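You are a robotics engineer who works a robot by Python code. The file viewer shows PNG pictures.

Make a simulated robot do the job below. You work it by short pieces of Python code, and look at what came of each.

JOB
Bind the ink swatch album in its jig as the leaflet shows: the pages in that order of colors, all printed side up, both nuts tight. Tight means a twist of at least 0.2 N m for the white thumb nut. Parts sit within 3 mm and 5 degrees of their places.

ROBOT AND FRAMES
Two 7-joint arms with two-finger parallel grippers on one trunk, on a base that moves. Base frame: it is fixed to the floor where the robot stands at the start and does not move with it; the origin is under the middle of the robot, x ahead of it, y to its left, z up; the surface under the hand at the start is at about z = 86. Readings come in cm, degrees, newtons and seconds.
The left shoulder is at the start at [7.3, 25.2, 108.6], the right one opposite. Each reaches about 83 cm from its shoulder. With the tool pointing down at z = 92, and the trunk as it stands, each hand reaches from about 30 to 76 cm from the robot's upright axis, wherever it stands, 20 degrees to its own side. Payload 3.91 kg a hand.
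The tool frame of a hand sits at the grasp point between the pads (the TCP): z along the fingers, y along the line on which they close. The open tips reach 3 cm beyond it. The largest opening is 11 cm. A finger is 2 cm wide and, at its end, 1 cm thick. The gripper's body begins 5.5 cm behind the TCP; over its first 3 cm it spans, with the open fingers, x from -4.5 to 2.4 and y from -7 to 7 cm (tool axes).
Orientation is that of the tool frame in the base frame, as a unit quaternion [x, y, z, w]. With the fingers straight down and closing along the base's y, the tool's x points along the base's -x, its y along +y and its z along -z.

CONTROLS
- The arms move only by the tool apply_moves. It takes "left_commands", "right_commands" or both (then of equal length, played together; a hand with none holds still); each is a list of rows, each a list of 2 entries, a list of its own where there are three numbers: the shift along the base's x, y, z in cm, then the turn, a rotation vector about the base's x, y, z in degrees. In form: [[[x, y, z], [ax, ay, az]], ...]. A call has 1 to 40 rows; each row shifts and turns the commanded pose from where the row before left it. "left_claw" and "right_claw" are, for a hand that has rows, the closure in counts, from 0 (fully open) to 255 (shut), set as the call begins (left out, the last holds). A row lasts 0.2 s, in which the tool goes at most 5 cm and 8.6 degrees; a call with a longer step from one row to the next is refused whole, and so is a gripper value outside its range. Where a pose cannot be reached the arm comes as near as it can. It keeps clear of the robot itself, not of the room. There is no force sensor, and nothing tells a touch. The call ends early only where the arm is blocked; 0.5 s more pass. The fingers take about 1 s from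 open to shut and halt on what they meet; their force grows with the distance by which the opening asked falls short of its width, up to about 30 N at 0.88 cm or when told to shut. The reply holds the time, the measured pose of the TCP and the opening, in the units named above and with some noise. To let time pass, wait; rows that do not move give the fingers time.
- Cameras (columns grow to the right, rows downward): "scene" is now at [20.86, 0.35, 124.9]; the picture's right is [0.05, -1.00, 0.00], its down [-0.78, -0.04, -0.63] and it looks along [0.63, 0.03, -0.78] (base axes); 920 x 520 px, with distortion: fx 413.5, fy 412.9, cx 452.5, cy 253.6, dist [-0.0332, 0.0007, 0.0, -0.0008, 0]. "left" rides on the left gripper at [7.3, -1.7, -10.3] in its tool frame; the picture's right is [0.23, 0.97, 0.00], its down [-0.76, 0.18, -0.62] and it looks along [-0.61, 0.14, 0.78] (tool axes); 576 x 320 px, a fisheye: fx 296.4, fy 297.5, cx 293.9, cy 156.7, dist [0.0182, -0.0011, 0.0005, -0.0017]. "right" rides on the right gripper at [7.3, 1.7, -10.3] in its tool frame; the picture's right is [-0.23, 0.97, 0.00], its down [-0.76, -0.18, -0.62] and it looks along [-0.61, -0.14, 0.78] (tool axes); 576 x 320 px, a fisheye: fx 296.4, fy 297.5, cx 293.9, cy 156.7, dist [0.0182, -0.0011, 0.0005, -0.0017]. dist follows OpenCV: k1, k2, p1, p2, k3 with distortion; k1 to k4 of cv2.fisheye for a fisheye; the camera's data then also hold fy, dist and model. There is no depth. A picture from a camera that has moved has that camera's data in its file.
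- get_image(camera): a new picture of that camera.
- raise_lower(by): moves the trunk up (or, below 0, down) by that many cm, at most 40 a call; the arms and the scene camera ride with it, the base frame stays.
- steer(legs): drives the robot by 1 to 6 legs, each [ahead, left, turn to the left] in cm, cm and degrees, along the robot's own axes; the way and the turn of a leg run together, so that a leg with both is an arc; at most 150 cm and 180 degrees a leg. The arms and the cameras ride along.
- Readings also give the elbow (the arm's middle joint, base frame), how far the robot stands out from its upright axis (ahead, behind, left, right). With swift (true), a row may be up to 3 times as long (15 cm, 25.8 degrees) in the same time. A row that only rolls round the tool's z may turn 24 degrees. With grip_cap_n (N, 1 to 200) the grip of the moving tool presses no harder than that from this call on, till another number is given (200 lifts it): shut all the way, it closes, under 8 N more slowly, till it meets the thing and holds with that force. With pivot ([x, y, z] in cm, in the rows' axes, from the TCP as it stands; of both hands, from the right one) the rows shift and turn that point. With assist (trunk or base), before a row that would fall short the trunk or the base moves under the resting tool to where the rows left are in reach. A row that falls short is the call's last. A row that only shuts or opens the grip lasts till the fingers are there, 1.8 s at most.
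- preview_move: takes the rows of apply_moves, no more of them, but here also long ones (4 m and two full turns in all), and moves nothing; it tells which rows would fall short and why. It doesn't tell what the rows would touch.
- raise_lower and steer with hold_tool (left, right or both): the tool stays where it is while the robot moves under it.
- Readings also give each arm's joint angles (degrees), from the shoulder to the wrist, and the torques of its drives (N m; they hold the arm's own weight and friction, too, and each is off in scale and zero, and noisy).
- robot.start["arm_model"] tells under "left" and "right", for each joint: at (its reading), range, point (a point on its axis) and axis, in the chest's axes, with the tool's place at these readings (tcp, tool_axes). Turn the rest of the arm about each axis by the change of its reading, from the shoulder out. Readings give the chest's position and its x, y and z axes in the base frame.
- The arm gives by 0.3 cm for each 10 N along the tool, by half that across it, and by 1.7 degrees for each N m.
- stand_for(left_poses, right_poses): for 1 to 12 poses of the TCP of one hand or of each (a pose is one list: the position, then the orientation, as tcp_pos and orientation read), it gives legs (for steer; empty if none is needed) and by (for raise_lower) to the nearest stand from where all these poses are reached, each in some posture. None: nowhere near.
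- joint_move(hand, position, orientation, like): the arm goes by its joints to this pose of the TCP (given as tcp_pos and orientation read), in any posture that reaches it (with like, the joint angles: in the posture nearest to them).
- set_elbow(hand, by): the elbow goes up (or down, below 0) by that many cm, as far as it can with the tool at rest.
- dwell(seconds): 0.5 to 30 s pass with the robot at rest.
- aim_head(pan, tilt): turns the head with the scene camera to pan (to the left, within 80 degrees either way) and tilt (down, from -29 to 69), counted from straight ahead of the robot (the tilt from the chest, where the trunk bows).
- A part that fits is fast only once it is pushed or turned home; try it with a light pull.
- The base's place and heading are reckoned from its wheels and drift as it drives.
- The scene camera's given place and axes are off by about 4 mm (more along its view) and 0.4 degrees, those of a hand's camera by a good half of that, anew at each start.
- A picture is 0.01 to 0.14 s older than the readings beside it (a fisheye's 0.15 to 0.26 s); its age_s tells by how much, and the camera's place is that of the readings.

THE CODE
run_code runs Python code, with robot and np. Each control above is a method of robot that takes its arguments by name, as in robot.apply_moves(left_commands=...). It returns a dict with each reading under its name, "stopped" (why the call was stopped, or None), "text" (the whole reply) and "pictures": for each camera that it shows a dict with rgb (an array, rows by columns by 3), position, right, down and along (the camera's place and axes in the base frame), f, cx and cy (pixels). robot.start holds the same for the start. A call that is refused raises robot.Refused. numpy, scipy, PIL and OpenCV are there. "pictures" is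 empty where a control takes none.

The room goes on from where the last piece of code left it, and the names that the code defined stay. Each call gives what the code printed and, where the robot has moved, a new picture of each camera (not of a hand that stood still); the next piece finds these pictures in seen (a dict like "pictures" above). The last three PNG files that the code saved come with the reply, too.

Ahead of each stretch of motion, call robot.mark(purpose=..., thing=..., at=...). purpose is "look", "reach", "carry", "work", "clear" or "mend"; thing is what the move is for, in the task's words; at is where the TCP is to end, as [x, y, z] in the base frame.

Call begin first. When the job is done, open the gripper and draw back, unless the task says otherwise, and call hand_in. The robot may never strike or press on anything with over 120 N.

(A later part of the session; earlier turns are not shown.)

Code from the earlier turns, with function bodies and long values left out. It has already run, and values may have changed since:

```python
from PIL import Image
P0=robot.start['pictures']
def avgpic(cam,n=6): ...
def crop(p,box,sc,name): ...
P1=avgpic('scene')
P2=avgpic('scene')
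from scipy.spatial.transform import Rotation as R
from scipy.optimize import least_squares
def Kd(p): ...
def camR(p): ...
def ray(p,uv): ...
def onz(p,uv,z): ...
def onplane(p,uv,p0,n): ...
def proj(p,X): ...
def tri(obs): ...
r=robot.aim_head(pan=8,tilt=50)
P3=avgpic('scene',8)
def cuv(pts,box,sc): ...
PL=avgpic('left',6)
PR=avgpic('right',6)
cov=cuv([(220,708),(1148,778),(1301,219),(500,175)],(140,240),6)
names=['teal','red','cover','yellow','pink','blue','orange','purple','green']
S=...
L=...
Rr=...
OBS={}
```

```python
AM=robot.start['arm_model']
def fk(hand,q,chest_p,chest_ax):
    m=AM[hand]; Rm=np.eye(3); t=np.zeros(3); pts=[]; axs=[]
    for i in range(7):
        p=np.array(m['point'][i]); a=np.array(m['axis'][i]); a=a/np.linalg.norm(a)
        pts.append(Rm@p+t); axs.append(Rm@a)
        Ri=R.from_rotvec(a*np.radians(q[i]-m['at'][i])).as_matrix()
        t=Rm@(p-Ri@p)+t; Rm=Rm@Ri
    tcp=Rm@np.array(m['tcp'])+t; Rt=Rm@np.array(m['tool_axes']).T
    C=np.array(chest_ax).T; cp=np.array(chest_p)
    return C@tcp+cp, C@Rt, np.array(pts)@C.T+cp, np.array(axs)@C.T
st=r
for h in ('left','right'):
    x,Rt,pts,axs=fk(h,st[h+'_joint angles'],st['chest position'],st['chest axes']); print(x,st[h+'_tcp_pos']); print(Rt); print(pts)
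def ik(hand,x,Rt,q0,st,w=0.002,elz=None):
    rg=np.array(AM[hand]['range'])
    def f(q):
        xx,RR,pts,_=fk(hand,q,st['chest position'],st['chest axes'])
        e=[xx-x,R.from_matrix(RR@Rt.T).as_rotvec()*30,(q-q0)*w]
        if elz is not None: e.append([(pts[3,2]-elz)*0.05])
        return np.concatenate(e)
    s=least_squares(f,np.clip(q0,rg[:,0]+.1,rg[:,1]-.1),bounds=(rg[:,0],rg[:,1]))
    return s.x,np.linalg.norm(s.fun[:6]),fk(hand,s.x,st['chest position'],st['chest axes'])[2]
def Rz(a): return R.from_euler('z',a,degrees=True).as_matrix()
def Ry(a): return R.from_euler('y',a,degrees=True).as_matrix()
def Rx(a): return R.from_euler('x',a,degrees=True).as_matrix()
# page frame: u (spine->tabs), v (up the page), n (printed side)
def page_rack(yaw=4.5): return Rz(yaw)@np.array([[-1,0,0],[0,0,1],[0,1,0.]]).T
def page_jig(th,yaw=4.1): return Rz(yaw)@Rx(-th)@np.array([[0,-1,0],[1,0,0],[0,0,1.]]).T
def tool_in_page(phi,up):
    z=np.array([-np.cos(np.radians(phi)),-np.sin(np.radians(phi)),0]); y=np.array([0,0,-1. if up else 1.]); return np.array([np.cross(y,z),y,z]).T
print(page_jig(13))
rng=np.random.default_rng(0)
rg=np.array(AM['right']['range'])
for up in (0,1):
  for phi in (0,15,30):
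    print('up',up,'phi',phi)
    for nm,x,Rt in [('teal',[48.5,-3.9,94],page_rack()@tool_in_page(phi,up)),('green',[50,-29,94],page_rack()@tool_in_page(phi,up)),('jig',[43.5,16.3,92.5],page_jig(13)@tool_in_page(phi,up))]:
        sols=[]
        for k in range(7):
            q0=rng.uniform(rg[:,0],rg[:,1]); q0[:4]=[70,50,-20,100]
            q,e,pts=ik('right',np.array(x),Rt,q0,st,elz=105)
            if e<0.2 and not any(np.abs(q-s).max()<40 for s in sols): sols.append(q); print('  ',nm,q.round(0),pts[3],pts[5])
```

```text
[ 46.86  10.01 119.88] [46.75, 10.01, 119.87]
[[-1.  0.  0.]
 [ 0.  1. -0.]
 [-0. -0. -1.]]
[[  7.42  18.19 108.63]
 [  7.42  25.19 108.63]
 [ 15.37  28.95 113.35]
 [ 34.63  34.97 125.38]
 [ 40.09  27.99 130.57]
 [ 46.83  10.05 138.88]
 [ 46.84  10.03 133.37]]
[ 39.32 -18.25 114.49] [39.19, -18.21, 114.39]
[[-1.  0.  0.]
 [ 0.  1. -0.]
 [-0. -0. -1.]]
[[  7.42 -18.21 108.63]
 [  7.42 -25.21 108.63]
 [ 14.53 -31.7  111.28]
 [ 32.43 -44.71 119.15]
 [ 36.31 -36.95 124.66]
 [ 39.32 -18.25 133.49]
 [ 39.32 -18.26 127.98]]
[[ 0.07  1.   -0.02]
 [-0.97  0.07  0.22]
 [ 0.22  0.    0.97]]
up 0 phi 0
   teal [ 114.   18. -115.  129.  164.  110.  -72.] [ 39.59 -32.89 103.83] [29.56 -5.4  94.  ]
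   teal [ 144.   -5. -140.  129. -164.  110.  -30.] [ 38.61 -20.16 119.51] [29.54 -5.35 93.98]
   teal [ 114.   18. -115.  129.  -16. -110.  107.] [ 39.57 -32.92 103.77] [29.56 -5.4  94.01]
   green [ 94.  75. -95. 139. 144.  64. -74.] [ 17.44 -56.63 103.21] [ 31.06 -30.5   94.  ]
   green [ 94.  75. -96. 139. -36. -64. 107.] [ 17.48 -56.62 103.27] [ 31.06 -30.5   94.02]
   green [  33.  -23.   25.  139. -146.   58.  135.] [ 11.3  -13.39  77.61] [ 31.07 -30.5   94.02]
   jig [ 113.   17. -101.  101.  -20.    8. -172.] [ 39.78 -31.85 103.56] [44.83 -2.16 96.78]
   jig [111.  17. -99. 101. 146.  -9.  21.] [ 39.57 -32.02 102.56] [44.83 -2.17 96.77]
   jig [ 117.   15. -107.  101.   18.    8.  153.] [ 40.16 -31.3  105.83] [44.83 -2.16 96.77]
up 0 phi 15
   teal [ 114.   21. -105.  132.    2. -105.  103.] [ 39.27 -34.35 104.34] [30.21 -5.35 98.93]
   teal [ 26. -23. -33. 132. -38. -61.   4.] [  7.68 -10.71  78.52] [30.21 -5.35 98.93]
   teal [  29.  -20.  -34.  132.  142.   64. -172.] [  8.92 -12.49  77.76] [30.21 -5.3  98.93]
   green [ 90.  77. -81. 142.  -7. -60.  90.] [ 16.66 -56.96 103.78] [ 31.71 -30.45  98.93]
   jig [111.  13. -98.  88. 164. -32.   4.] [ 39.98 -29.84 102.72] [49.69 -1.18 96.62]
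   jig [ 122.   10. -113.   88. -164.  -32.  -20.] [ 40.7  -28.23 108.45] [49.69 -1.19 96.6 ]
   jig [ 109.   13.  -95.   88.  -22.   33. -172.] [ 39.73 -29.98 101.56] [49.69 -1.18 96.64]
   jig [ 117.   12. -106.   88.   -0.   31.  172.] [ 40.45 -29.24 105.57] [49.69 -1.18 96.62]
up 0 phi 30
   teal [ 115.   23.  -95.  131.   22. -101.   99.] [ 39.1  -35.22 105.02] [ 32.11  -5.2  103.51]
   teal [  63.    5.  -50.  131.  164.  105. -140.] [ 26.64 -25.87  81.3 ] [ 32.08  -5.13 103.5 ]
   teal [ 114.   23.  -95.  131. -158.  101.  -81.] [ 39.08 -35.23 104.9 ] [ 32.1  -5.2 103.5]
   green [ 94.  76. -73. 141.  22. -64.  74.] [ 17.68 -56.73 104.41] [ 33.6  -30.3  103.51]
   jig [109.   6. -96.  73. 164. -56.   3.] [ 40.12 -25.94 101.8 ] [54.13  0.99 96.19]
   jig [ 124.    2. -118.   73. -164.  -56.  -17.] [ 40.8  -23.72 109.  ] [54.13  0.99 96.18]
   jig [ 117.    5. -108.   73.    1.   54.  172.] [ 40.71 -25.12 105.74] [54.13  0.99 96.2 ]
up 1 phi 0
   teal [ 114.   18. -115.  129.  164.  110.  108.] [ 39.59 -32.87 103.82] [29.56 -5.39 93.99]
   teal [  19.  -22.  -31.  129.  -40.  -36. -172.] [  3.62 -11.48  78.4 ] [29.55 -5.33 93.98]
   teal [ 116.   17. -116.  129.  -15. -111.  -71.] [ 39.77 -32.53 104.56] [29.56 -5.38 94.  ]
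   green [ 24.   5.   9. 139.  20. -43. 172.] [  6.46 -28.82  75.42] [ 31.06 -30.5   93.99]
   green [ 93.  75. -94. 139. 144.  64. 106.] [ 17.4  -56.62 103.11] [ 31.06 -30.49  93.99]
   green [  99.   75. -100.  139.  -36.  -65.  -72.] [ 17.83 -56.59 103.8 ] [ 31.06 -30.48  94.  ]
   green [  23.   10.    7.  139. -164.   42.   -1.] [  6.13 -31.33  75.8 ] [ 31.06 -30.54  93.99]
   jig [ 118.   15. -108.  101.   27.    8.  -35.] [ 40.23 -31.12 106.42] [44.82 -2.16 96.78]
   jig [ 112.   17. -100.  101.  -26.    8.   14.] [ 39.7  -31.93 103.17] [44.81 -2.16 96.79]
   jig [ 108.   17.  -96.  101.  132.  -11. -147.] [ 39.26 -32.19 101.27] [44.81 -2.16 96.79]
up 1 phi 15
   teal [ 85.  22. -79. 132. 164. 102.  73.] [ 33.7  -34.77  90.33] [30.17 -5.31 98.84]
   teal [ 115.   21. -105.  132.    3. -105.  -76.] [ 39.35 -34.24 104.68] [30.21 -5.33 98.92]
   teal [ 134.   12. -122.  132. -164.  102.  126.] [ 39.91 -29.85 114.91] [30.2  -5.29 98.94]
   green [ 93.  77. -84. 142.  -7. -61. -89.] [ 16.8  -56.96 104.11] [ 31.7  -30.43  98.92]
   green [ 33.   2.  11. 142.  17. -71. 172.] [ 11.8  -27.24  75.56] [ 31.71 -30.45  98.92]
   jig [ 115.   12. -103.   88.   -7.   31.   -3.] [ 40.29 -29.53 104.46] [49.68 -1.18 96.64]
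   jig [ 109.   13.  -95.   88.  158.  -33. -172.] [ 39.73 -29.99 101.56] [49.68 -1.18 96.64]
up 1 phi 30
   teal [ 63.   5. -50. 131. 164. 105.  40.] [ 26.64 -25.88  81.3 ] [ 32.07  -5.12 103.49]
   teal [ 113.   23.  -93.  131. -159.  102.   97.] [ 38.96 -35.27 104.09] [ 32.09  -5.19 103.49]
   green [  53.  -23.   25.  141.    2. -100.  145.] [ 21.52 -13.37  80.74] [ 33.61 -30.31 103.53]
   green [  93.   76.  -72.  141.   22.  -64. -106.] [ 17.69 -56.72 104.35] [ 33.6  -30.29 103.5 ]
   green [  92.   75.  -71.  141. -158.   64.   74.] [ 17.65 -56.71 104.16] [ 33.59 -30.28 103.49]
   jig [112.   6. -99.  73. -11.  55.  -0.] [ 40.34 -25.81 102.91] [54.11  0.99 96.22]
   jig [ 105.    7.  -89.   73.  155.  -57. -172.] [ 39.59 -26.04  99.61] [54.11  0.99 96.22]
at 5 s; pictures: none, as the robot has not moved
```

```python
from scipy.spatial.transform import Slerp
def pose_of(st,h): return np.array(st[h+'_tcp_pos'],float), R.from_quat(st[h+'_orientation']).as_matrix()
def rows_from(poses):
    rows=[]
    for (x0,R0),(x1,R1) in zip(poses[:-1],poses[1:]):
        rows.append([list(map(float,x1-x0)),list(map(float,np.degrees(R.from_matrix(R1@R0.T).as_rotvec())))])
    return rows
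def q_of(Rm): return list(map(float,R.from_matrix(Rm).as_quat()))
x0,R0=pose_of(st,'right')
for up in (0,1):
  for sh in ([0,0,0],[10,-8,0],[15,-8,0]):
    sh=np.array(sh,float)
    Rg=page_rack()@tool_in_page(0,up); Rj=page_jig(15)@tool_in_page(0,up)
    poses=[(x0,R0),(np.array([44,-17,103.])+sh,Rg),(np.array([44,-17,93.])+sh,Rg),(np.array([49.5,-16.7,93.])+sh,Rg),(np.array([49.5,-16.7,106.])+sh,Rg),(np.array([42,16,100.])+sh,Rj),(np.array([42,16,93.])+sh,Rj)]
    pv=robot.preview_move(right_commands=rows_from(poses))
    print(up,sh,pv['text'])
print(pv.keys())
```

```text
0 [0. 0. 0.] right hand would fall short: row 1, 2, 3, 4, 5 (row 1: joint 4 at its end (1 is at the shoulder); short by 6.1 cm and 44.0 degrees; another posture of the arm reaches the last pose; with assist the robot looks for a place from which the rows are in reach)
0 [10. -8.  0.] right hand would fall short: row 1, 2, 3, 4, 5 (row 1: joint 4, 5 at its end (1 is at the shoulder); short by 3.0 cm and 13.0 degrees; another posture of the arm reaches the last pose; with assist the robot looks for a place from which the rows are in reach)
0 [15. -8.  0.] right hand would fall short: row 1, 2, 3, 4, 5 (row 1: joint 5 at its end (1 is at the shoulder); short by 3.6 cm and 13.0 degrees; another posture of the arm reaches the last pose; with assist the robot looks for a place from which the rows are in reach)
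1 [0. 0. 0.] right hand would fall short: row 1, 2, 3, 4, 5 (row 1: joint 4 at its end (1 is at the shoulder); short by 5.3 cm and 76.0 degrees; another posture of the arm reaches the last pose; with assist the robot looks for a place from which the rows are in reach)
1 [10. -8.  0.] right hand would fall short: row 1, 2, 4, 5, 6 (row 1: the arm would meet the robot's body; short by 0.5 cm and 5.0 degrees; another posture of the arm reaches the last pose; with assist the robot looks for a place from which the rows are in reach)
1 [15. -8.  0.] right hand would fall short: row 1, 2, 4, 5, 6 (row 1: joint 5 at its end (1 is at the shoulder); short by 0.7 cm and 6.0 degrees; another posture of the arm reaches the last pose; with assist the robot looks for a place from which the rows are in reach)
dict_keys(['stopped', 'text', 'right hand would fall short', 'pictures'])
at 5 s; pictures: scene
```

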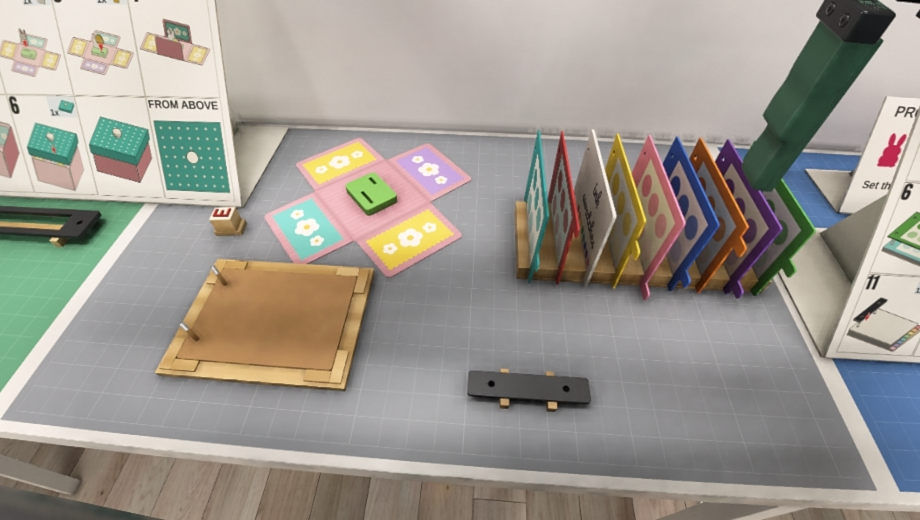

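```python
def stand(dx,dy,hd,base=st):
    M=Rz(hd); return {'chest position':M@np.array(base['chest position'])+[dx,dy,0],'chest axes':(M@np.array(base['chest axes']).T).T}
def interp(poses,n=8):
    out=[poses[0]]
    for (a,A),(b,B) in zip(poses[:-1],poses[1:]):
        rv=R.from_matrix(B@A.T).as_rotvec()
        for k in range(1,n+1): out.append((a+(b-a)*k/n,R.from_rotvec(rv*k/n).as_matrix()@A))
    return out
def track(hand,poses,q,s):
    rg=np.array(AM[hand]['range']); out=[]
    for x,Rt in poses:
        for it in range(4):
            xx,RR,pts,axs=fk(hand,q,s['chest position'],s['chest axes'])
            e=np.r_[x-xx,R.from_matrix(Rt@RR.T).as_rotvec()*30]
            J=np.r_[np.cross(axs,xx-pts).T,axs.T*30]
            q=np.clip(q+np.degrees(J.T@np.linalg.solve(J@J.T+0.3*np.eye(6),e)),rg[:,0],rg[:,1])
        out.append((q.copy(),np.linalg.norm(e),pts[3],pts[5]))
    return out
Rg=page_rack()@tool_in_page(0,1); Rj=page_jig(14)@tool_in_page(0,1)
for dx,dy,hd in [(-10,0,0),(-15,0,0),(-15,8,0),(-12,-5,15),(-10,5,10)]:
    s=stand(dx,dy,hd); print('stand',dx,dy,hd)
    for elz in (105,116):
        for nm,y in (('teal',-3.9),('green',-29)):
            poses=[(np.array([45,y,93.]),Rg),(np.array([49.5,y,93.]),Rg),(np.array([49.5,y,106.]),Rg),(np.array([42,12,99.]),Rj),(np.array([42,16,93.]),Rj)]
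            q,e,pts=ik('right',*poses[0],np.array([100,50,-80,100,-30,-60,-60.]),s,w=0.0002,elz=elz)
            o=track('right',interp(poses),q,s)
            print('  ',elz,nm,o[0][0].round(0),o[0][2].round(0),'->',o[-1][0].round(0),o[-1][2].round(0),'maxerr %.2f'%max(a[1] for a in o),'min|j6| %.0f'%min(abs(a[0][5]) for a in o))
```

```text
stand -10 0 0
   105 teal [ 117.   19. -115.  118.  -14.  -98.  -68.] [ 30. -34. 105.] -> [ 101.   13.  -81.   81.  129.  -31. -152.] [ 29. -30.  98.] maxerr 0.00 min|j6| 20
   105 green [ 111.   68. -111.  129.  -34.  -63.  -67.] [ 12. -55. 105.] -> [ 101.   13.  -81.   81.  129.  -31. -152.] [ 29. -30.  98.] maxerr 0.36 min|j6| 8
   116 teal [ 137.    4. -137.  118.    5. -100.  -41.] [ 30. -26. 116.] -> [ 131.    6. -125.   81.   48.   30.  -40.] [ 31. -26. 113.] maxerr 0.00 min|j6| 1
   116 green [ 140.   57. -147.  129.  -33.  -73.  -50.] [ 16. -52. 113.] -> [ 128.    8. -120.   81.   37.   27.  -34.] [ 31. -27. 111.] maxerr 0.00 min|j6| 4
stand -15 0 0
   105 teal [ 116.   20. -113.  109.  -13.  -88.  -68.] [ 25. -34. 105.] -> [ 100.    7.  -76.   66.  133.  -41. -160.] [ 24. -26.  98.] maxerr 0.07 min|j6| 20
   105 green [ 112.   63. -109.  120.  -32.  -58.  -65.] [ 10. -54. 105.] -> [ 102.    8.  -79.   66.  137.  -39. -162.] [ 24. -27.  99.] maxerr 2.31 min|j6| 4
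   116 teal [ 137.    5. -138.  109.    4.  -91.  -41.] [ 25. -26. 116.] -> [ 131.   -1. -132.   66.   47.   41.  -33.] [ 25. -23. 113.] maxerr 0.00 min|j6| 7
   116 green [ 141.   51. -147.  120.  -30.  -69.  -45.] [ 14. -50. 114.] -> [ 126.    3. -122.   66.   31.   36.  -25.] [ 26. -24. 110.] maxerr 0.00 min|j6| 1
stand -15 8 0
   105 teal [ 116.   34. -114.  116.  -19.  -82.  -68.] [ 21. -33. 105.] -> [ 108.   20.  -89.   76.  155.  -38. -172.] [ 24. -26. 102.] maxerr 0.37 min|j6| 11
   105 green [ 106.   74. -102.  115.  -39.  -45.  -59.] [  4. -48. 105.] -> [ 106.   20.  -85.   76.  149.  -39. -169.] [ 24. -26. 101.] maxerr 0.07 min|j6| 12
   116 teal [ 138.   18. -142.  116.   -6.  -88.  -42.] [ 24. -26. 116.] -> [ 131.   13. -129.   76.   37.   41.  -32.] [ 25. -22. 113.] maxerr 0.00 min|j6| 1
   116 green [ 142.   65. -147.  115.  -40.  -55.  -42.] [  8. -47. 112.] -> [ 128.   15. -124.   76.   30.   39.  -28.] [ 25. -23. 111.] maxerr 0.02 min|j6| 2
stand -12 -5 15
   105 teal [ 116.   28. -116.  122.  -12. -107.  -68.] [ 35. -33. 105.] -> [ 103.   27.  -84.   89.  129.  -21. -147.] [ 34. -32. 100.] maxerr 0.00 min|j6| 16
   105 green [  95.   82. -100.  137.  -36.  -72.  -69.] [ 16. -57. 105.] -> [  99.   26.  -78.   89.  120.  -24. -141.] [ 33. -31.  98.] maxerr 0.00 min|j6| 22
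   116 teal [ 138.   13. -140.  122.   10. -108.  -39.] [ 34. -24. 116.] -> [ 128.   22. -120.   89.   47.   19.  -44.] [ 35. -29. 111.] maxerr 0.00 min|j6| 5
   116 green [ 139.   77. -147.  137.  -35.  -78.  -60.] [ 19. -56. 109.] -> [ 131.   20. -125.   89.   56.   22.  -51.] [ 35. -28. 113.] maxerr 0.00 min|j6| 7
stand -10 5 10
   105 teal [ 116.   41. -119.  132.  -21. -101.  -69.] [ 31. -33. 105.] -> [ 100.   36.  -81.   99.  130.  -25. -150.] [ 31. -31.  99.] maxerr 0.09 min|j6| 17
   105 green [ 145.   95. -147.  133.  -43.  -53.  -62.] [  7. -51. 106.] -> [ 105.   36.  -87.   99.  140.  -22. -158.] [ 32. -31. 101.] maxerr 0.14 min|j6| 10
   116 teal [ 139.   23. -145.  132.   -3. -107.  -41.] [ 34. -24. 116.] -> [ 130.   31. -122.   99.   39.   22.  -42.] [ 34. -28. 112.] maxerr 0.00 min|j6| 3
   116 green [ -3. 110. -13. 133. -44. -71. -40.] [ 15. -48. 116.] -> [-60. 145.  72.  99.   5.  18. -14.] [ 33. -30. 107.] maxerr 0.00 min|j6| 4
at 5 s; pictures: none, as the robot has not moved
```

```python
s=stand(-13,0,0)
q0=np.array(st['right_joint angles'])
qT,e,pts=ik('right',np.array([41,-17.4,98.]),Rg,np.array([120,40,-115,110,-20,-70,-60.]),s,w=0.0002,elz=110)
print(qT,e,pts[3])
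for t in np.linspace(0,1,11):
    x,Rt,pts,_=fk('right',q0+(qT-q0)*t,s['chest position'],s['chest axes']); print(x,Rt[:,2],'cam',x+Rt@[7.3,1.7,-10.3],'wrist',pts[5])
# left watching pose
def toolR(zdir,xdir):
    z=np.array(zdir,float); z/=np.linalg.norm(z); x=np.array(xdir,float); x-=z*(x@z); x/=np.linalg.norm(x); return np.array([x,np.cross(z,x),z]).T
posts0=np.array([[37.15,29.85,90.5],[44.2,30.36,90.5]])
def handcam(h,x,Rt):
    sg=1 if h=='right' else -1
    p=dict(P0[h]); p.pop('rgb')
    p['position']=x+Rt@np.array([7.3,1.7*sg,-10.3]); p['right']=Rt@np.array([-0.2266*sg,0.974,0]); p['down']=Rt@np.array([-0.7614,-0.1774*sg,-0.6235]); p['along']=Rt@np.array([-0.6073,-0.1411*sg,0.7818]); return p
for tilt in (10,18):
    RL=Rz(4)@Rx(-tilt)@toolR([0,0,-1],[0,-1,0]); xL=np.array([40.5,33.0,100.3])
    c=handcam('left',xL,RL); print(RL,c['position'],proj(c,posts0),proj(c,[[35.5,25,92],[47,25,92],[36,20,93],[47,20,93]]))
    q,e,pts=ik('left',xL,RL,np.array(st['left_joint angles']),s,w=0.002); print(q,e,pts[3],pts[5])
```

```text
[ 127.34   45.65 -120.65  134.69  -16.91  -86.51  -68.48] 3.6163454941482702e-06 [ 19.54 -47.21 110.  ]
[ 26.32 -18.25 114.49] [ 0. -0. -1.] cam [ 19.02 -16.53 124.78] wrist [ 26.32 -18.25 133.49]
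[ 25.76 -12.17 111.6 ] [-0.09  0.27 -0.96] cam [ 19.53 -13.08 122.67] wrist [ 27.46 -17.34 129.8 ]
[ 25.15  -6.69 110.14] [-0.16  0.53 -0.83] cam [ 20.11 -10.09 121.33] wrist [ 28.28 -16.67 126.  ]
[ 25.2   -2.19 109.86] [-0.19  0.74 -0.65] cam [ 21.14  -7.79 120.55] wrist [ 28.75 -16.25 122.13]
[ 26.41   0.98 110.21] [-0.13  0.9  -0.42] cam [ 22.83  -6.42 119.94] wrist [ 28.85 -16.06 118.26]
[ 28.94   2.5  110.48] [ 0.02  0.98 -0.21] cam [ 25.15  -6.14 119.05] wrist [ 28.58 -16.08 114.44]
[ 32.47   2.13 110.01] [ 0.24  0.97 -0.04] cam [ 27.77  -7.04 117.5 ] wrist [ 27.95 -16.31 110.73]
[ 36.32  -0.24 108.35] [0.49 0.87 0.06] cam [ 30.18  -9.1  115.14] wrist [ 26.96 -16.73 107.18]
[ 39.59  -4.53 105.48] [0.73 0.67 0.09] cam [ 31.79 -12.17 112.06] wrist [ 25.62 -17.31 103.85]
[ 41.37 -10.44 101.79] [0.91 0.4  0.05] cam [ 32.11 -15.92 108.61] wrist [ 23.98 -18.04 100.77]
[ 41.  -17.4  98. ] [1.   0.08 0.  ] cam [ 30.87 -19.9  105.3 ] wrist [ 22.06 -18.88  98.  ]
[[ 0.07 -1.    0.01]
 [-0.98 -0.07 -0.17]
 [ 0.17  0.   -0.98]] [ 42.57  27.73 111.71] [[345.59  57.45]
 [248.79  36.21]] [[ 396.06    3.6 ]
 [ 226.33  -50.21]
 [ 418.3   -67.21]
 [ 247.87 -125.07]]
[136.54  57.71 -94.22  93.38 -73.37  92.13 -49.24] 0.0009944056019606437 [ 14.02  51.72 113.94] [ 40.27  36.3  119.01]
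[[ 0.07 -1.    0.02]
 [-0.95 -0.07 -0.31]
 [ 0.31  0.   -0.95]] [ 42.46  29.37 112.35] [[339.73  74.47]
 [245.7   54.49]] [[ 386.4    19.73]
 [ 225.46  -29.99]
 [ 404.38  -48.27]
 [ 246.59 -100.03]]
[135.3   60.31 -93.49  92.42 -67.98  87.98 -52.65] 0.0009907957585944009 [ 12.94  52.62 113.25] [ 40.09  38.86 118.37]
at 5 s; pictures: none, as the robot has not moved
```

```python
LOG=[]; CMD={}
def claw(w): return int(round(np.clip(255*(1-w/11.0),0,255)))
def smooth(start,wps,win=2.0):
    """wps: (x,R,v cm/row,w deg/row) ; returns poses, one per row"""
    sub=10; X=[start[0]]; Q=[R.from_matrix(start[1]).as_quat()]; a,A=start
    for wp in wps:
        b,B=np.array(wp[0],float),wp[1]; v=wp[2] if len(wp)>2 else 3.5; w=wp[3] if len(wp)>3 else 7.5
        rv=R.from_matrix(B@A.T).as_rotvec(); n=max(1,int(np.ceil(sub*max(np.linalg.norm(b-a)/v,np.degrees(np.linalg.norm(rv))/w))))
        for k in range(1,n+1):
            X.append(a+(b-a)*k/n); q=(R.from_rotvec(rv*k/n)*R.from_matrix(A)).as_quat()
            Q.append(q if q@Q[-1]>0 else -q)
        a,A=b,B
    Y=np.c_[np.array(X),np.array(Q)]; m=max(1,int(win*sub))
    Y=np.r_[np.repeat(Y[:1],m,0),Y,np.repeat(Y[-1:],m,0)]
    Y=np.array([np.convolve(Y[:,i],np.ones(m)/m,'valid') for i in range(7)]).T
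    N=int(np.ceil((len(Y)-1)/sub)); idx=np.linspace(0,len(Y)-1,N+1)
    Y=np.array([np.interp(idx,np.arange(len(Y)),Y[:,i]) for i in range(7)]).T
    return [(y[:3],R.from_quat(y[3:]).as_matrix()) for y in Y]
def brief(r,hs=('left','right')):
    print('t',r.get('time_s'),'stopped',r['stopped'],'base',r['robot x, y, heading'],'chest',r['chest position'])
    for h in hs:
        x,Rt=pose_of(r,h); e=''
        if h in CMD: e='err %s %s'%((x-CMD[h][0]).round(2),np.degrees(R.from_matrix(Rt@CMD[h][1].T).as_rotvec()).round(2))
        print(' ',h,x,'w',r[h+'_gripper_width'],e,'\n    q',r[h+'_joint angles'],'tq',r[h+'_joint torques'],'elb',r[h+'_elbow'])
    extra=[l for l in r['text'].split('\n') if not any(l.startswith(k) for k in ('time_s','left_','right_','trunk travel','robot x','stands out','chest','head pan'))]
    if extra: print('  ',extra)
def play(P,claws={},preview=False,quiet=False,**kw):
    global st
    n=max(len(p) for p in P.values())
    P={h:list(p)+[p[-1]]*(n-len(p)) for h,p in P.items()}
    for i in range(0,n-1,40):
        a={h+'_commands':rows_from(p[i:i+41]) for h,p in P.items()}
        if preview:
            print('preview',n-1,'rows:',robot.preview_move(**a)['text']); return
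        a.update({h+'_claw':c for h,c in claws.items()})
        st=robot.apply_moves(**a,**kw); LOG.append({k:v for k,v in st.items() if k!='pictures'})
        for h,p in P.items(): CMD[h]=p[min(i+40,n-1)]
        if st['stopped']: break
    if not quiet: brief(st,list(P))
    return st
def go(left=None,right=None,claws={},win=2.0,**kw):
    P={}
    for h,w in (('left',left),('right',right)):
        if w is not None: P[h]=smooth(CMD[h],w,win) if len(w) else [CMD[h]]*2
    return play(P,claws,**kw)
def sync(r,hs=('left','right')):
    global st
    st=r
    for h in hs: CMD[h]=pose_of(r,h)
robot.mark(purpose="reach", thing="pink page (stand back so the hand can come in level)", at=[25.2,-18.2,114.4])
r=robot.steer(legs=[[-14,0,0]]); sync(r); brief(r)
RLw=Rz(4)@Rx(-18)@toolR([0,0,-1],[0,-1,0]); xLw=np.array([40.6,30.8,100.3])
go(left=[(xLw+[-1,0,5],RLw),(xLw,RLw,2)],preview=True)
```

```text
t 7.0 stopped None base [-13.85, 0.22, 0.2] chest [-8.44, 0.04, 109.71]
  left [ 32.71  10.15 119.87] w 10.98 err [0. 0. 0.] [0. 0. 0.] 
    q [151.4, 22.1, -79.7, 83.0, -62.4, 113.3, -110.6] tq [17.75, 0.3, 7.04, -2.34, 0.16, -0.03, 0.07] elb [20.2, 35.01, 125.31]
  right [ 25.23 -17.97 114.45] w 10.99 err [0. 0. 0.] [0. 0. 0.] 
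    q [141.2, 40.5, -68.2, 111.5, -60.1, 115.0, -99.0] tq [13.2, -1.58, 6.98, -2.29, 0.3, 0.09, 0.17] elb [18.2, -44.59, 119.09]
preview 18 rows: every row is in reach
at 7 s; pictures: scene, right, left
```

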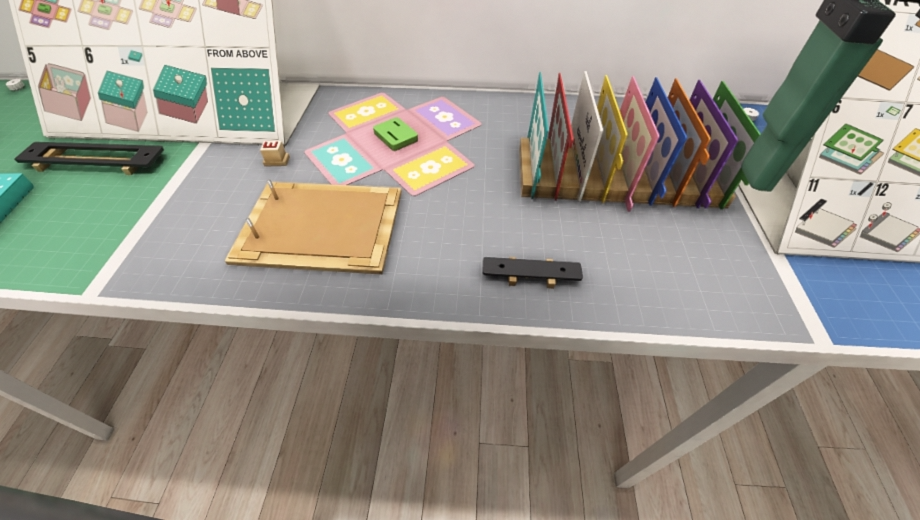

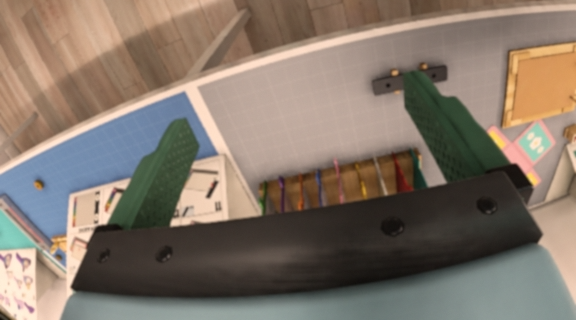

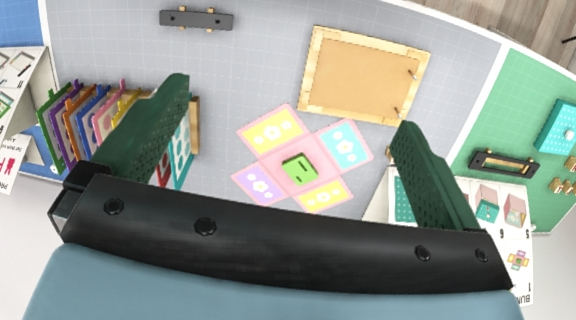

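```python
P4=avgpic('scene',8); PL4=avgpic('left',6); PR4=avgpic('right',6); st4=st
print(onz(P4,[[254,236],[274,198]],87.3), proj(P4,posts0))
robot.mark(purpose="look", thing="posts of the jig (left camera guides the pages' holes onto them)", at=list(map(float,xLw)))
go(left=[(xLw+[-1,0,5],RLw),(xLw,RLw,2)],right=[],claws={'right':claw(1.7)})
PL5=avgpic('left',8); P5=avgpic('scene',4)
crop(PL5,(144,0,444,200),5,'a.png')
```

```text
[[37.45 30.52 87.3 ]
 [44.42 30.96 87.3 ]] [[248.3  220.19]
 [269.54 181.15]]
t 10.9 stopped None base [-13.87, 0.22, 0.2] chest [-8.47, 0.1, 109.45]
  left [ 40.43  30.93 100.09] w 10.98 err [-0.17  0.13 -0.21] [ 0.27 -0.22 -0.27] 
    q [138.2, 56.4, -97.8, 90.9, -66.5, 85.4, -51.7] tq [17.52, -2.14, 8.6, -0.72, 0.3, -0.36, 0.12] elb [13.13, 51.38, 114.29]
  right [ 25.13 -18.18 114.45] w 1.65 err [-0.1  -0.21  0.  ] [0. 0. 0.] 
    q [141.5, 40.4, -68.0, 111.4, -59.9, 115.2, -99.0] tq [13.19, -1.32, 6.84, -2.08, 0.15, 0.11, 0.09] elb [18.35, -44.85, 119.16]
   ["left joints allow a turn about the tool's z of: [120.0, -240.0]", "right joints allow a turn about the tool's z of: [280.0, -70.0]"]
at 11 s; pictures: scene, right, left, a.png
```

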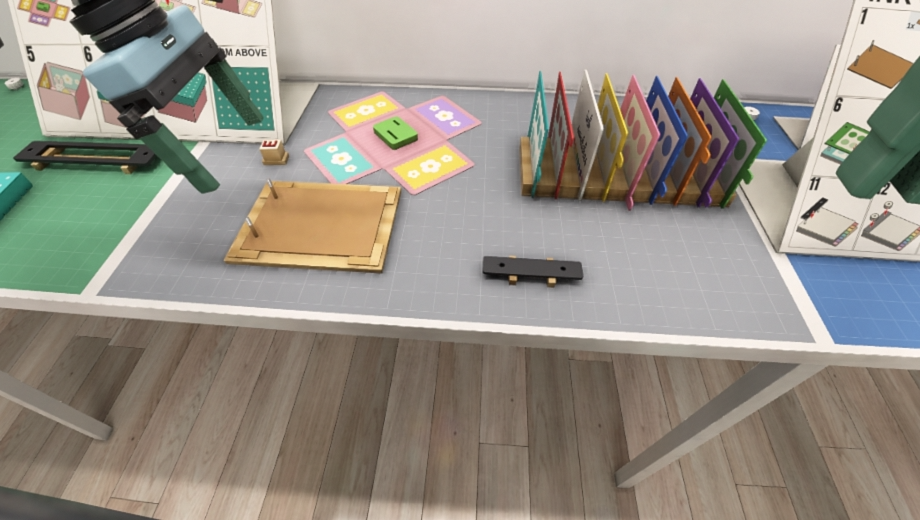

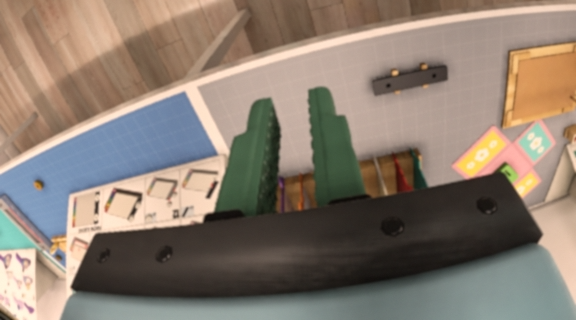

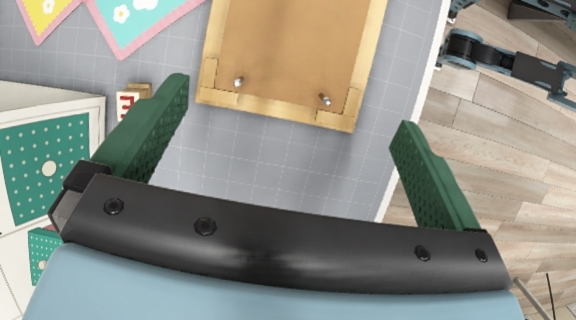

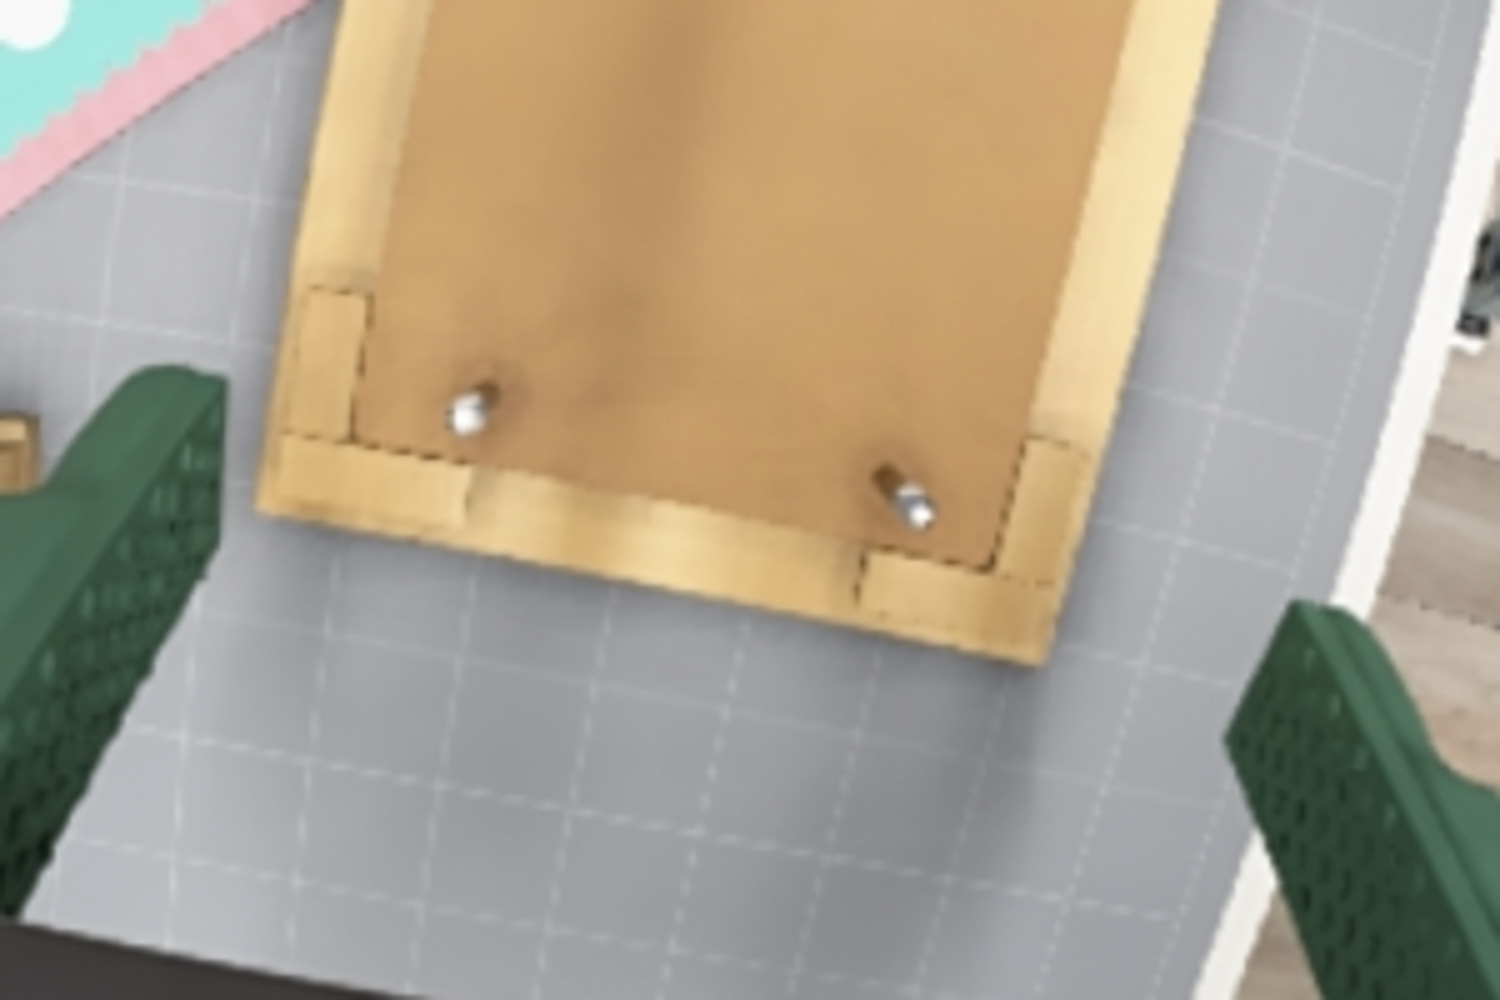

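```python
for i in range(3):
    p=robot.get_image(camera='left')['pictures']['left']; print(p['position'].round(3).tolist(),p['along'].round(4).tolist())
crop(PL5,(224,65,344,115),14,'a.png')
xg=np.array([42.3,-17.2,96.0])
qT,e,pts=ik('right',xg,Rg,np.array([120,40,-115,110,-20,-70,-60.]),st,w=0.0002,elz=109); print(qT,pts[3])
robot.mark(purpose="reach", thing="pink page", at=[50.0,-16.6,93.2])
r=robot.joint_move(hand='right',position=list(map(float,xg)),orientation=q_of(Rg),like=list(map(float,qT)))
st=r; CMD['right']=(xg,Rg); brief(r)
P6=avgpic('scene',6); PR6=avgpic('right',6); PL6=avgpic('left',4); st6=r
crop(PR6,(0,0,576,320),3,'b.png'); crop(P6,(460,40,920,420),3.5,'c.png')
```

```text
[42.46, 27.19, 112.09] [-0.1611, 0.3301, -0.9301]
[42.46, 27.19, 112.09] [-0.1611, 0.3301, -0.9301]
[42.46, 27.19, 112.09] [-0.1611, 0.3301, -0.9301]
[ 125.59   44.05 -121.02  128.77  -18.45  -83.24  -66.3 ] [ 19.08 -46.34 109.  ]
t 16.5 stopped None base [-13.87, 0.22, 0.2] chest [-8.46, 0.03, 109.54]
  left [ 40.43  30.85 100.16] w 10.98 err [-0.17  0.05 -0.14] [ 0.18 -0.29 -0.18] 
    q [138.2, 56.4, -97.8, 90.9, -66.5, 85.3, -51.7] tq [16.91, -2.81, 8.25, -1.0, 0.32, -0.37, 0.06] elb [13.4, 51.34, 114.31]
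  right [ 42.36 -17.3   96.11] w 1.65 err [ 0.06 -0.1   0.11] [0.15 0.41 0.04] 
    q [122.2, 45.4, -117.0, 128.8, -19.0, -82.1, -69.1] tq [13.15, -0.45, 7.75, 1.37, -0.88, -0.32, 0.14] elb [18.58, -46.75, 107.52]
at 17 s; pictures: scene, right, a.png, b.png, c.png
```

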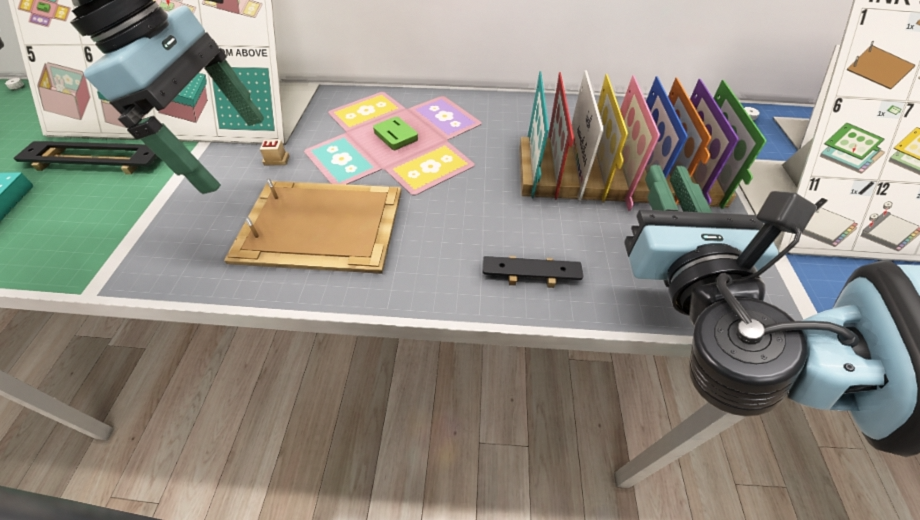

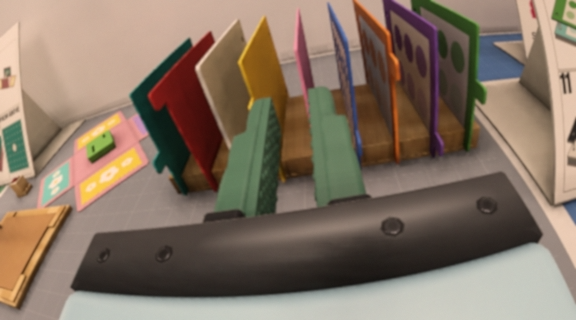

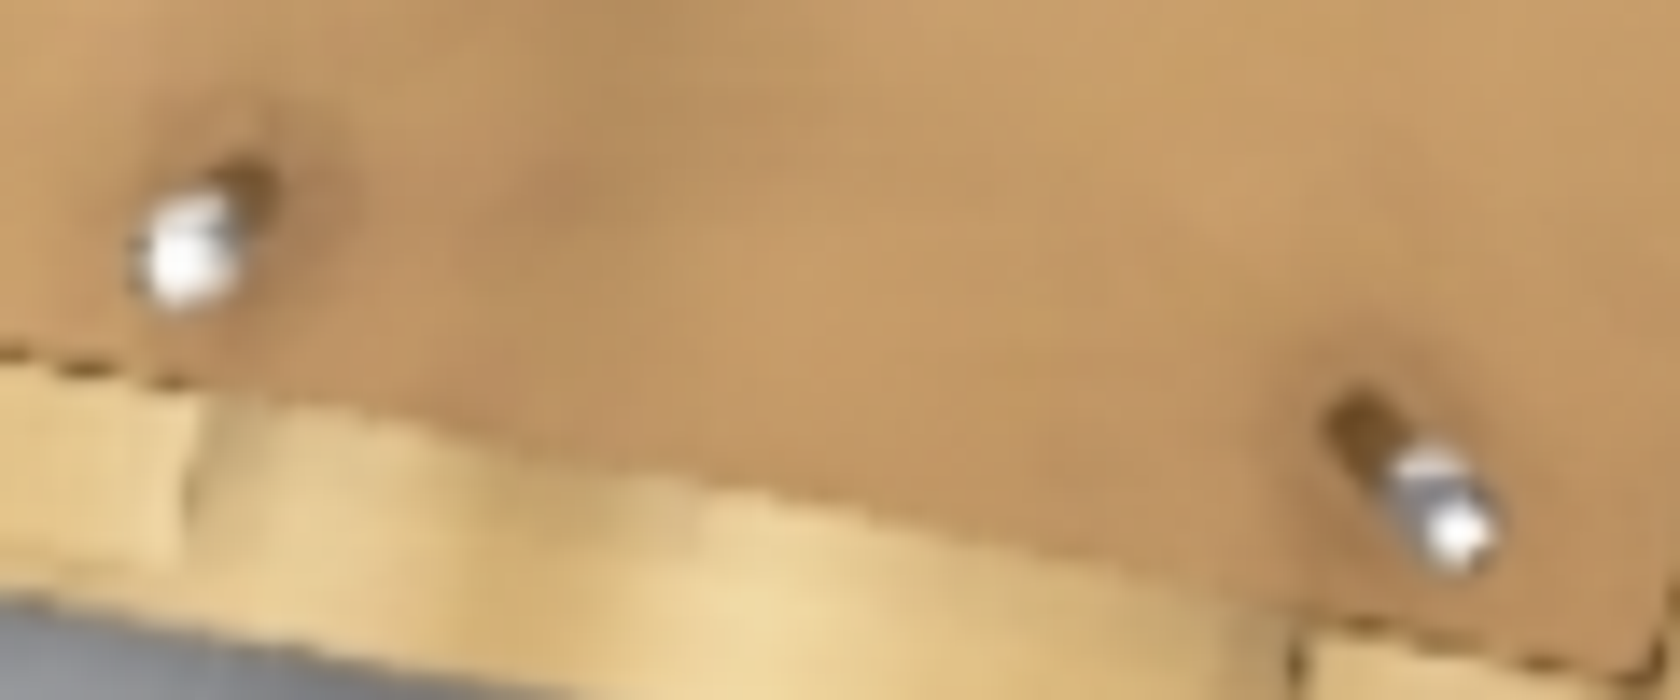

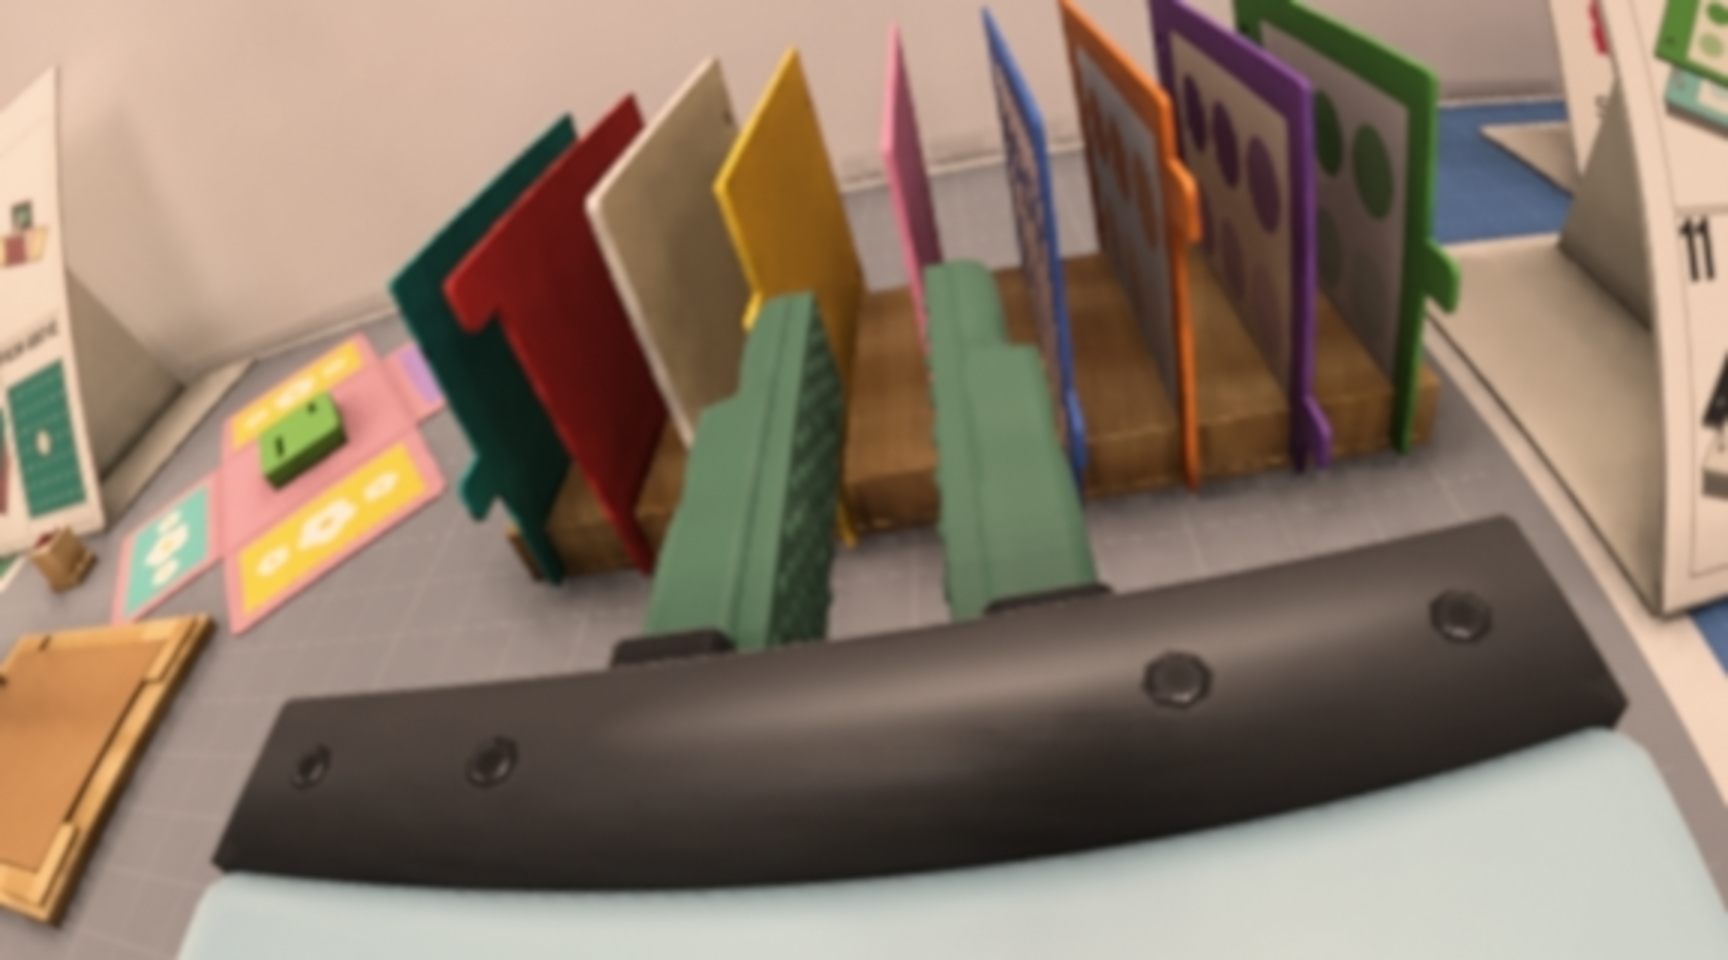

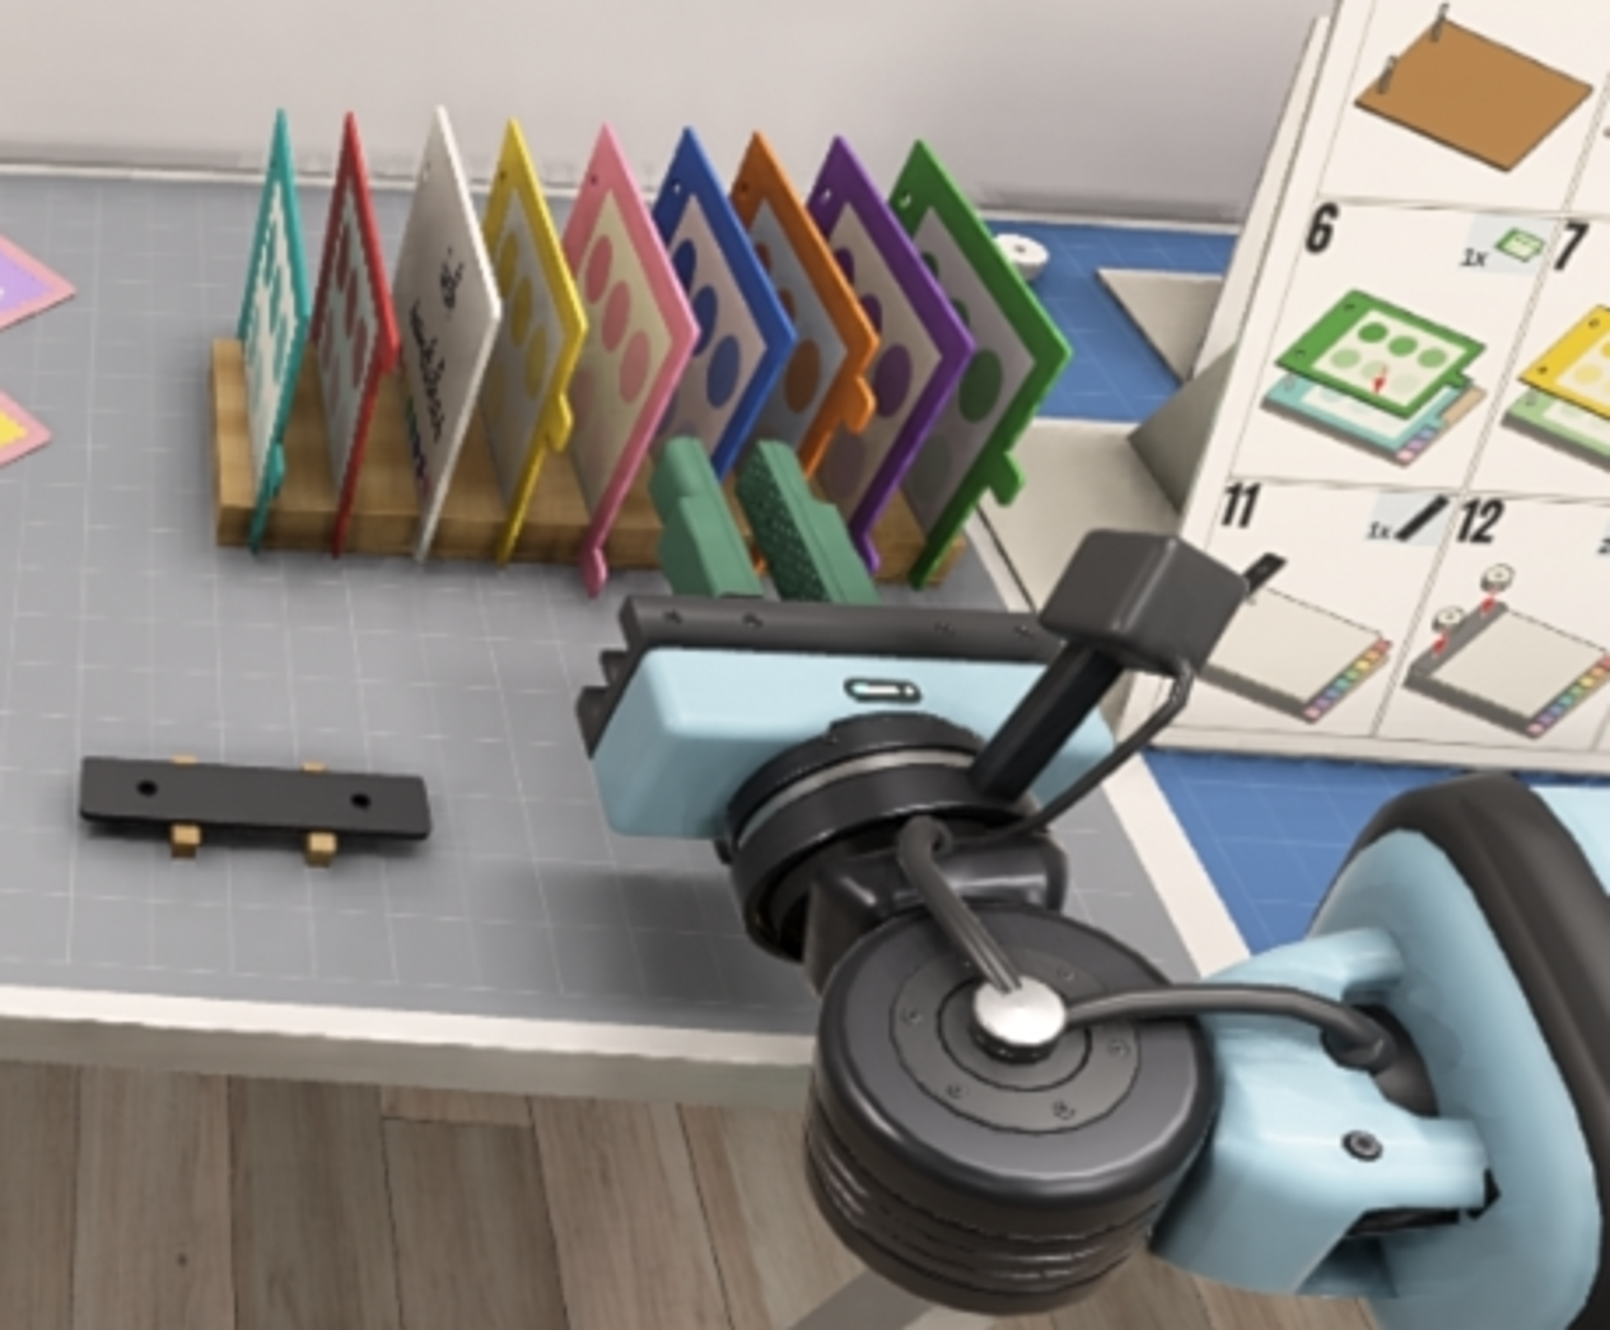

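```python
from scipy import ndimage as ndi
def sample(p,X,order=1):
    uv=proj(p,X.reshape(-1,3)).reshape(-1,2); im=p['rgb'].astype(np.float32)
    out=np.stack([ndi.map_coordinates(im[...,c],[uv[:,1],uv[:,0]],order=order,mode='constant',cval=0) for c in range(3)],-1)
    return out.reshape(X.shape[:-1]+(3,))
def ortho(p,c,half,res,z,order=1):
    hx,hy=(half,half) if np.isscalar(half) else half
    gx=np.arange(-round(hx/res),round(hx/res)+1)*res; gy=np.arange(-round(hy/res),round(hy/res)+1)*res
    A,B=np.meshgrid(c[0]-gx,c[1]-gy,indexing='ij')
    return sample(p,np.stack([A,B,np.full_like(A,z)],-1),order)
def tile(ims,name,cols=None):
    ims=[np.clip(np.asarray(i),0,255).astype(np.uint8) for i in ims]; cols=cols or len(ims)
    h=max(i.shape[0] for i in ims)+4; w=max(i.shape[1] for i in ims)+4; rws=-(-len(ims)//cols)
    o=np.zeros((h*rws,w*cols,3),np.uint8)
    for k,i in enumerate(ims): o[k//cols*h:k//cols*h+i.shape[0],k%cols*w:k%cols*w+i.shape[1]]=i
    Image.fromarray(o).save(name)
IM={'P0':P0['scene'],'P1':P1,'P2':P2,'P3':P3,'PL':PL,'PR':PR,'P4':P4,'PL4':PL4,'PR4':PR4,'P6':P6,'PL6':PL6,'PR6':PR6}
tile([ortho(IM[k],(53,17),(26,26),0.125,86.2) for k in IM],'a.png',4)
crop(PL4,(20,60,220,200),8,'b.png')
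crop(PR6,(110,0,320,200),7,'c.png')
```

```text
at 17 s; pictures: a.png, b.png, c.png
```

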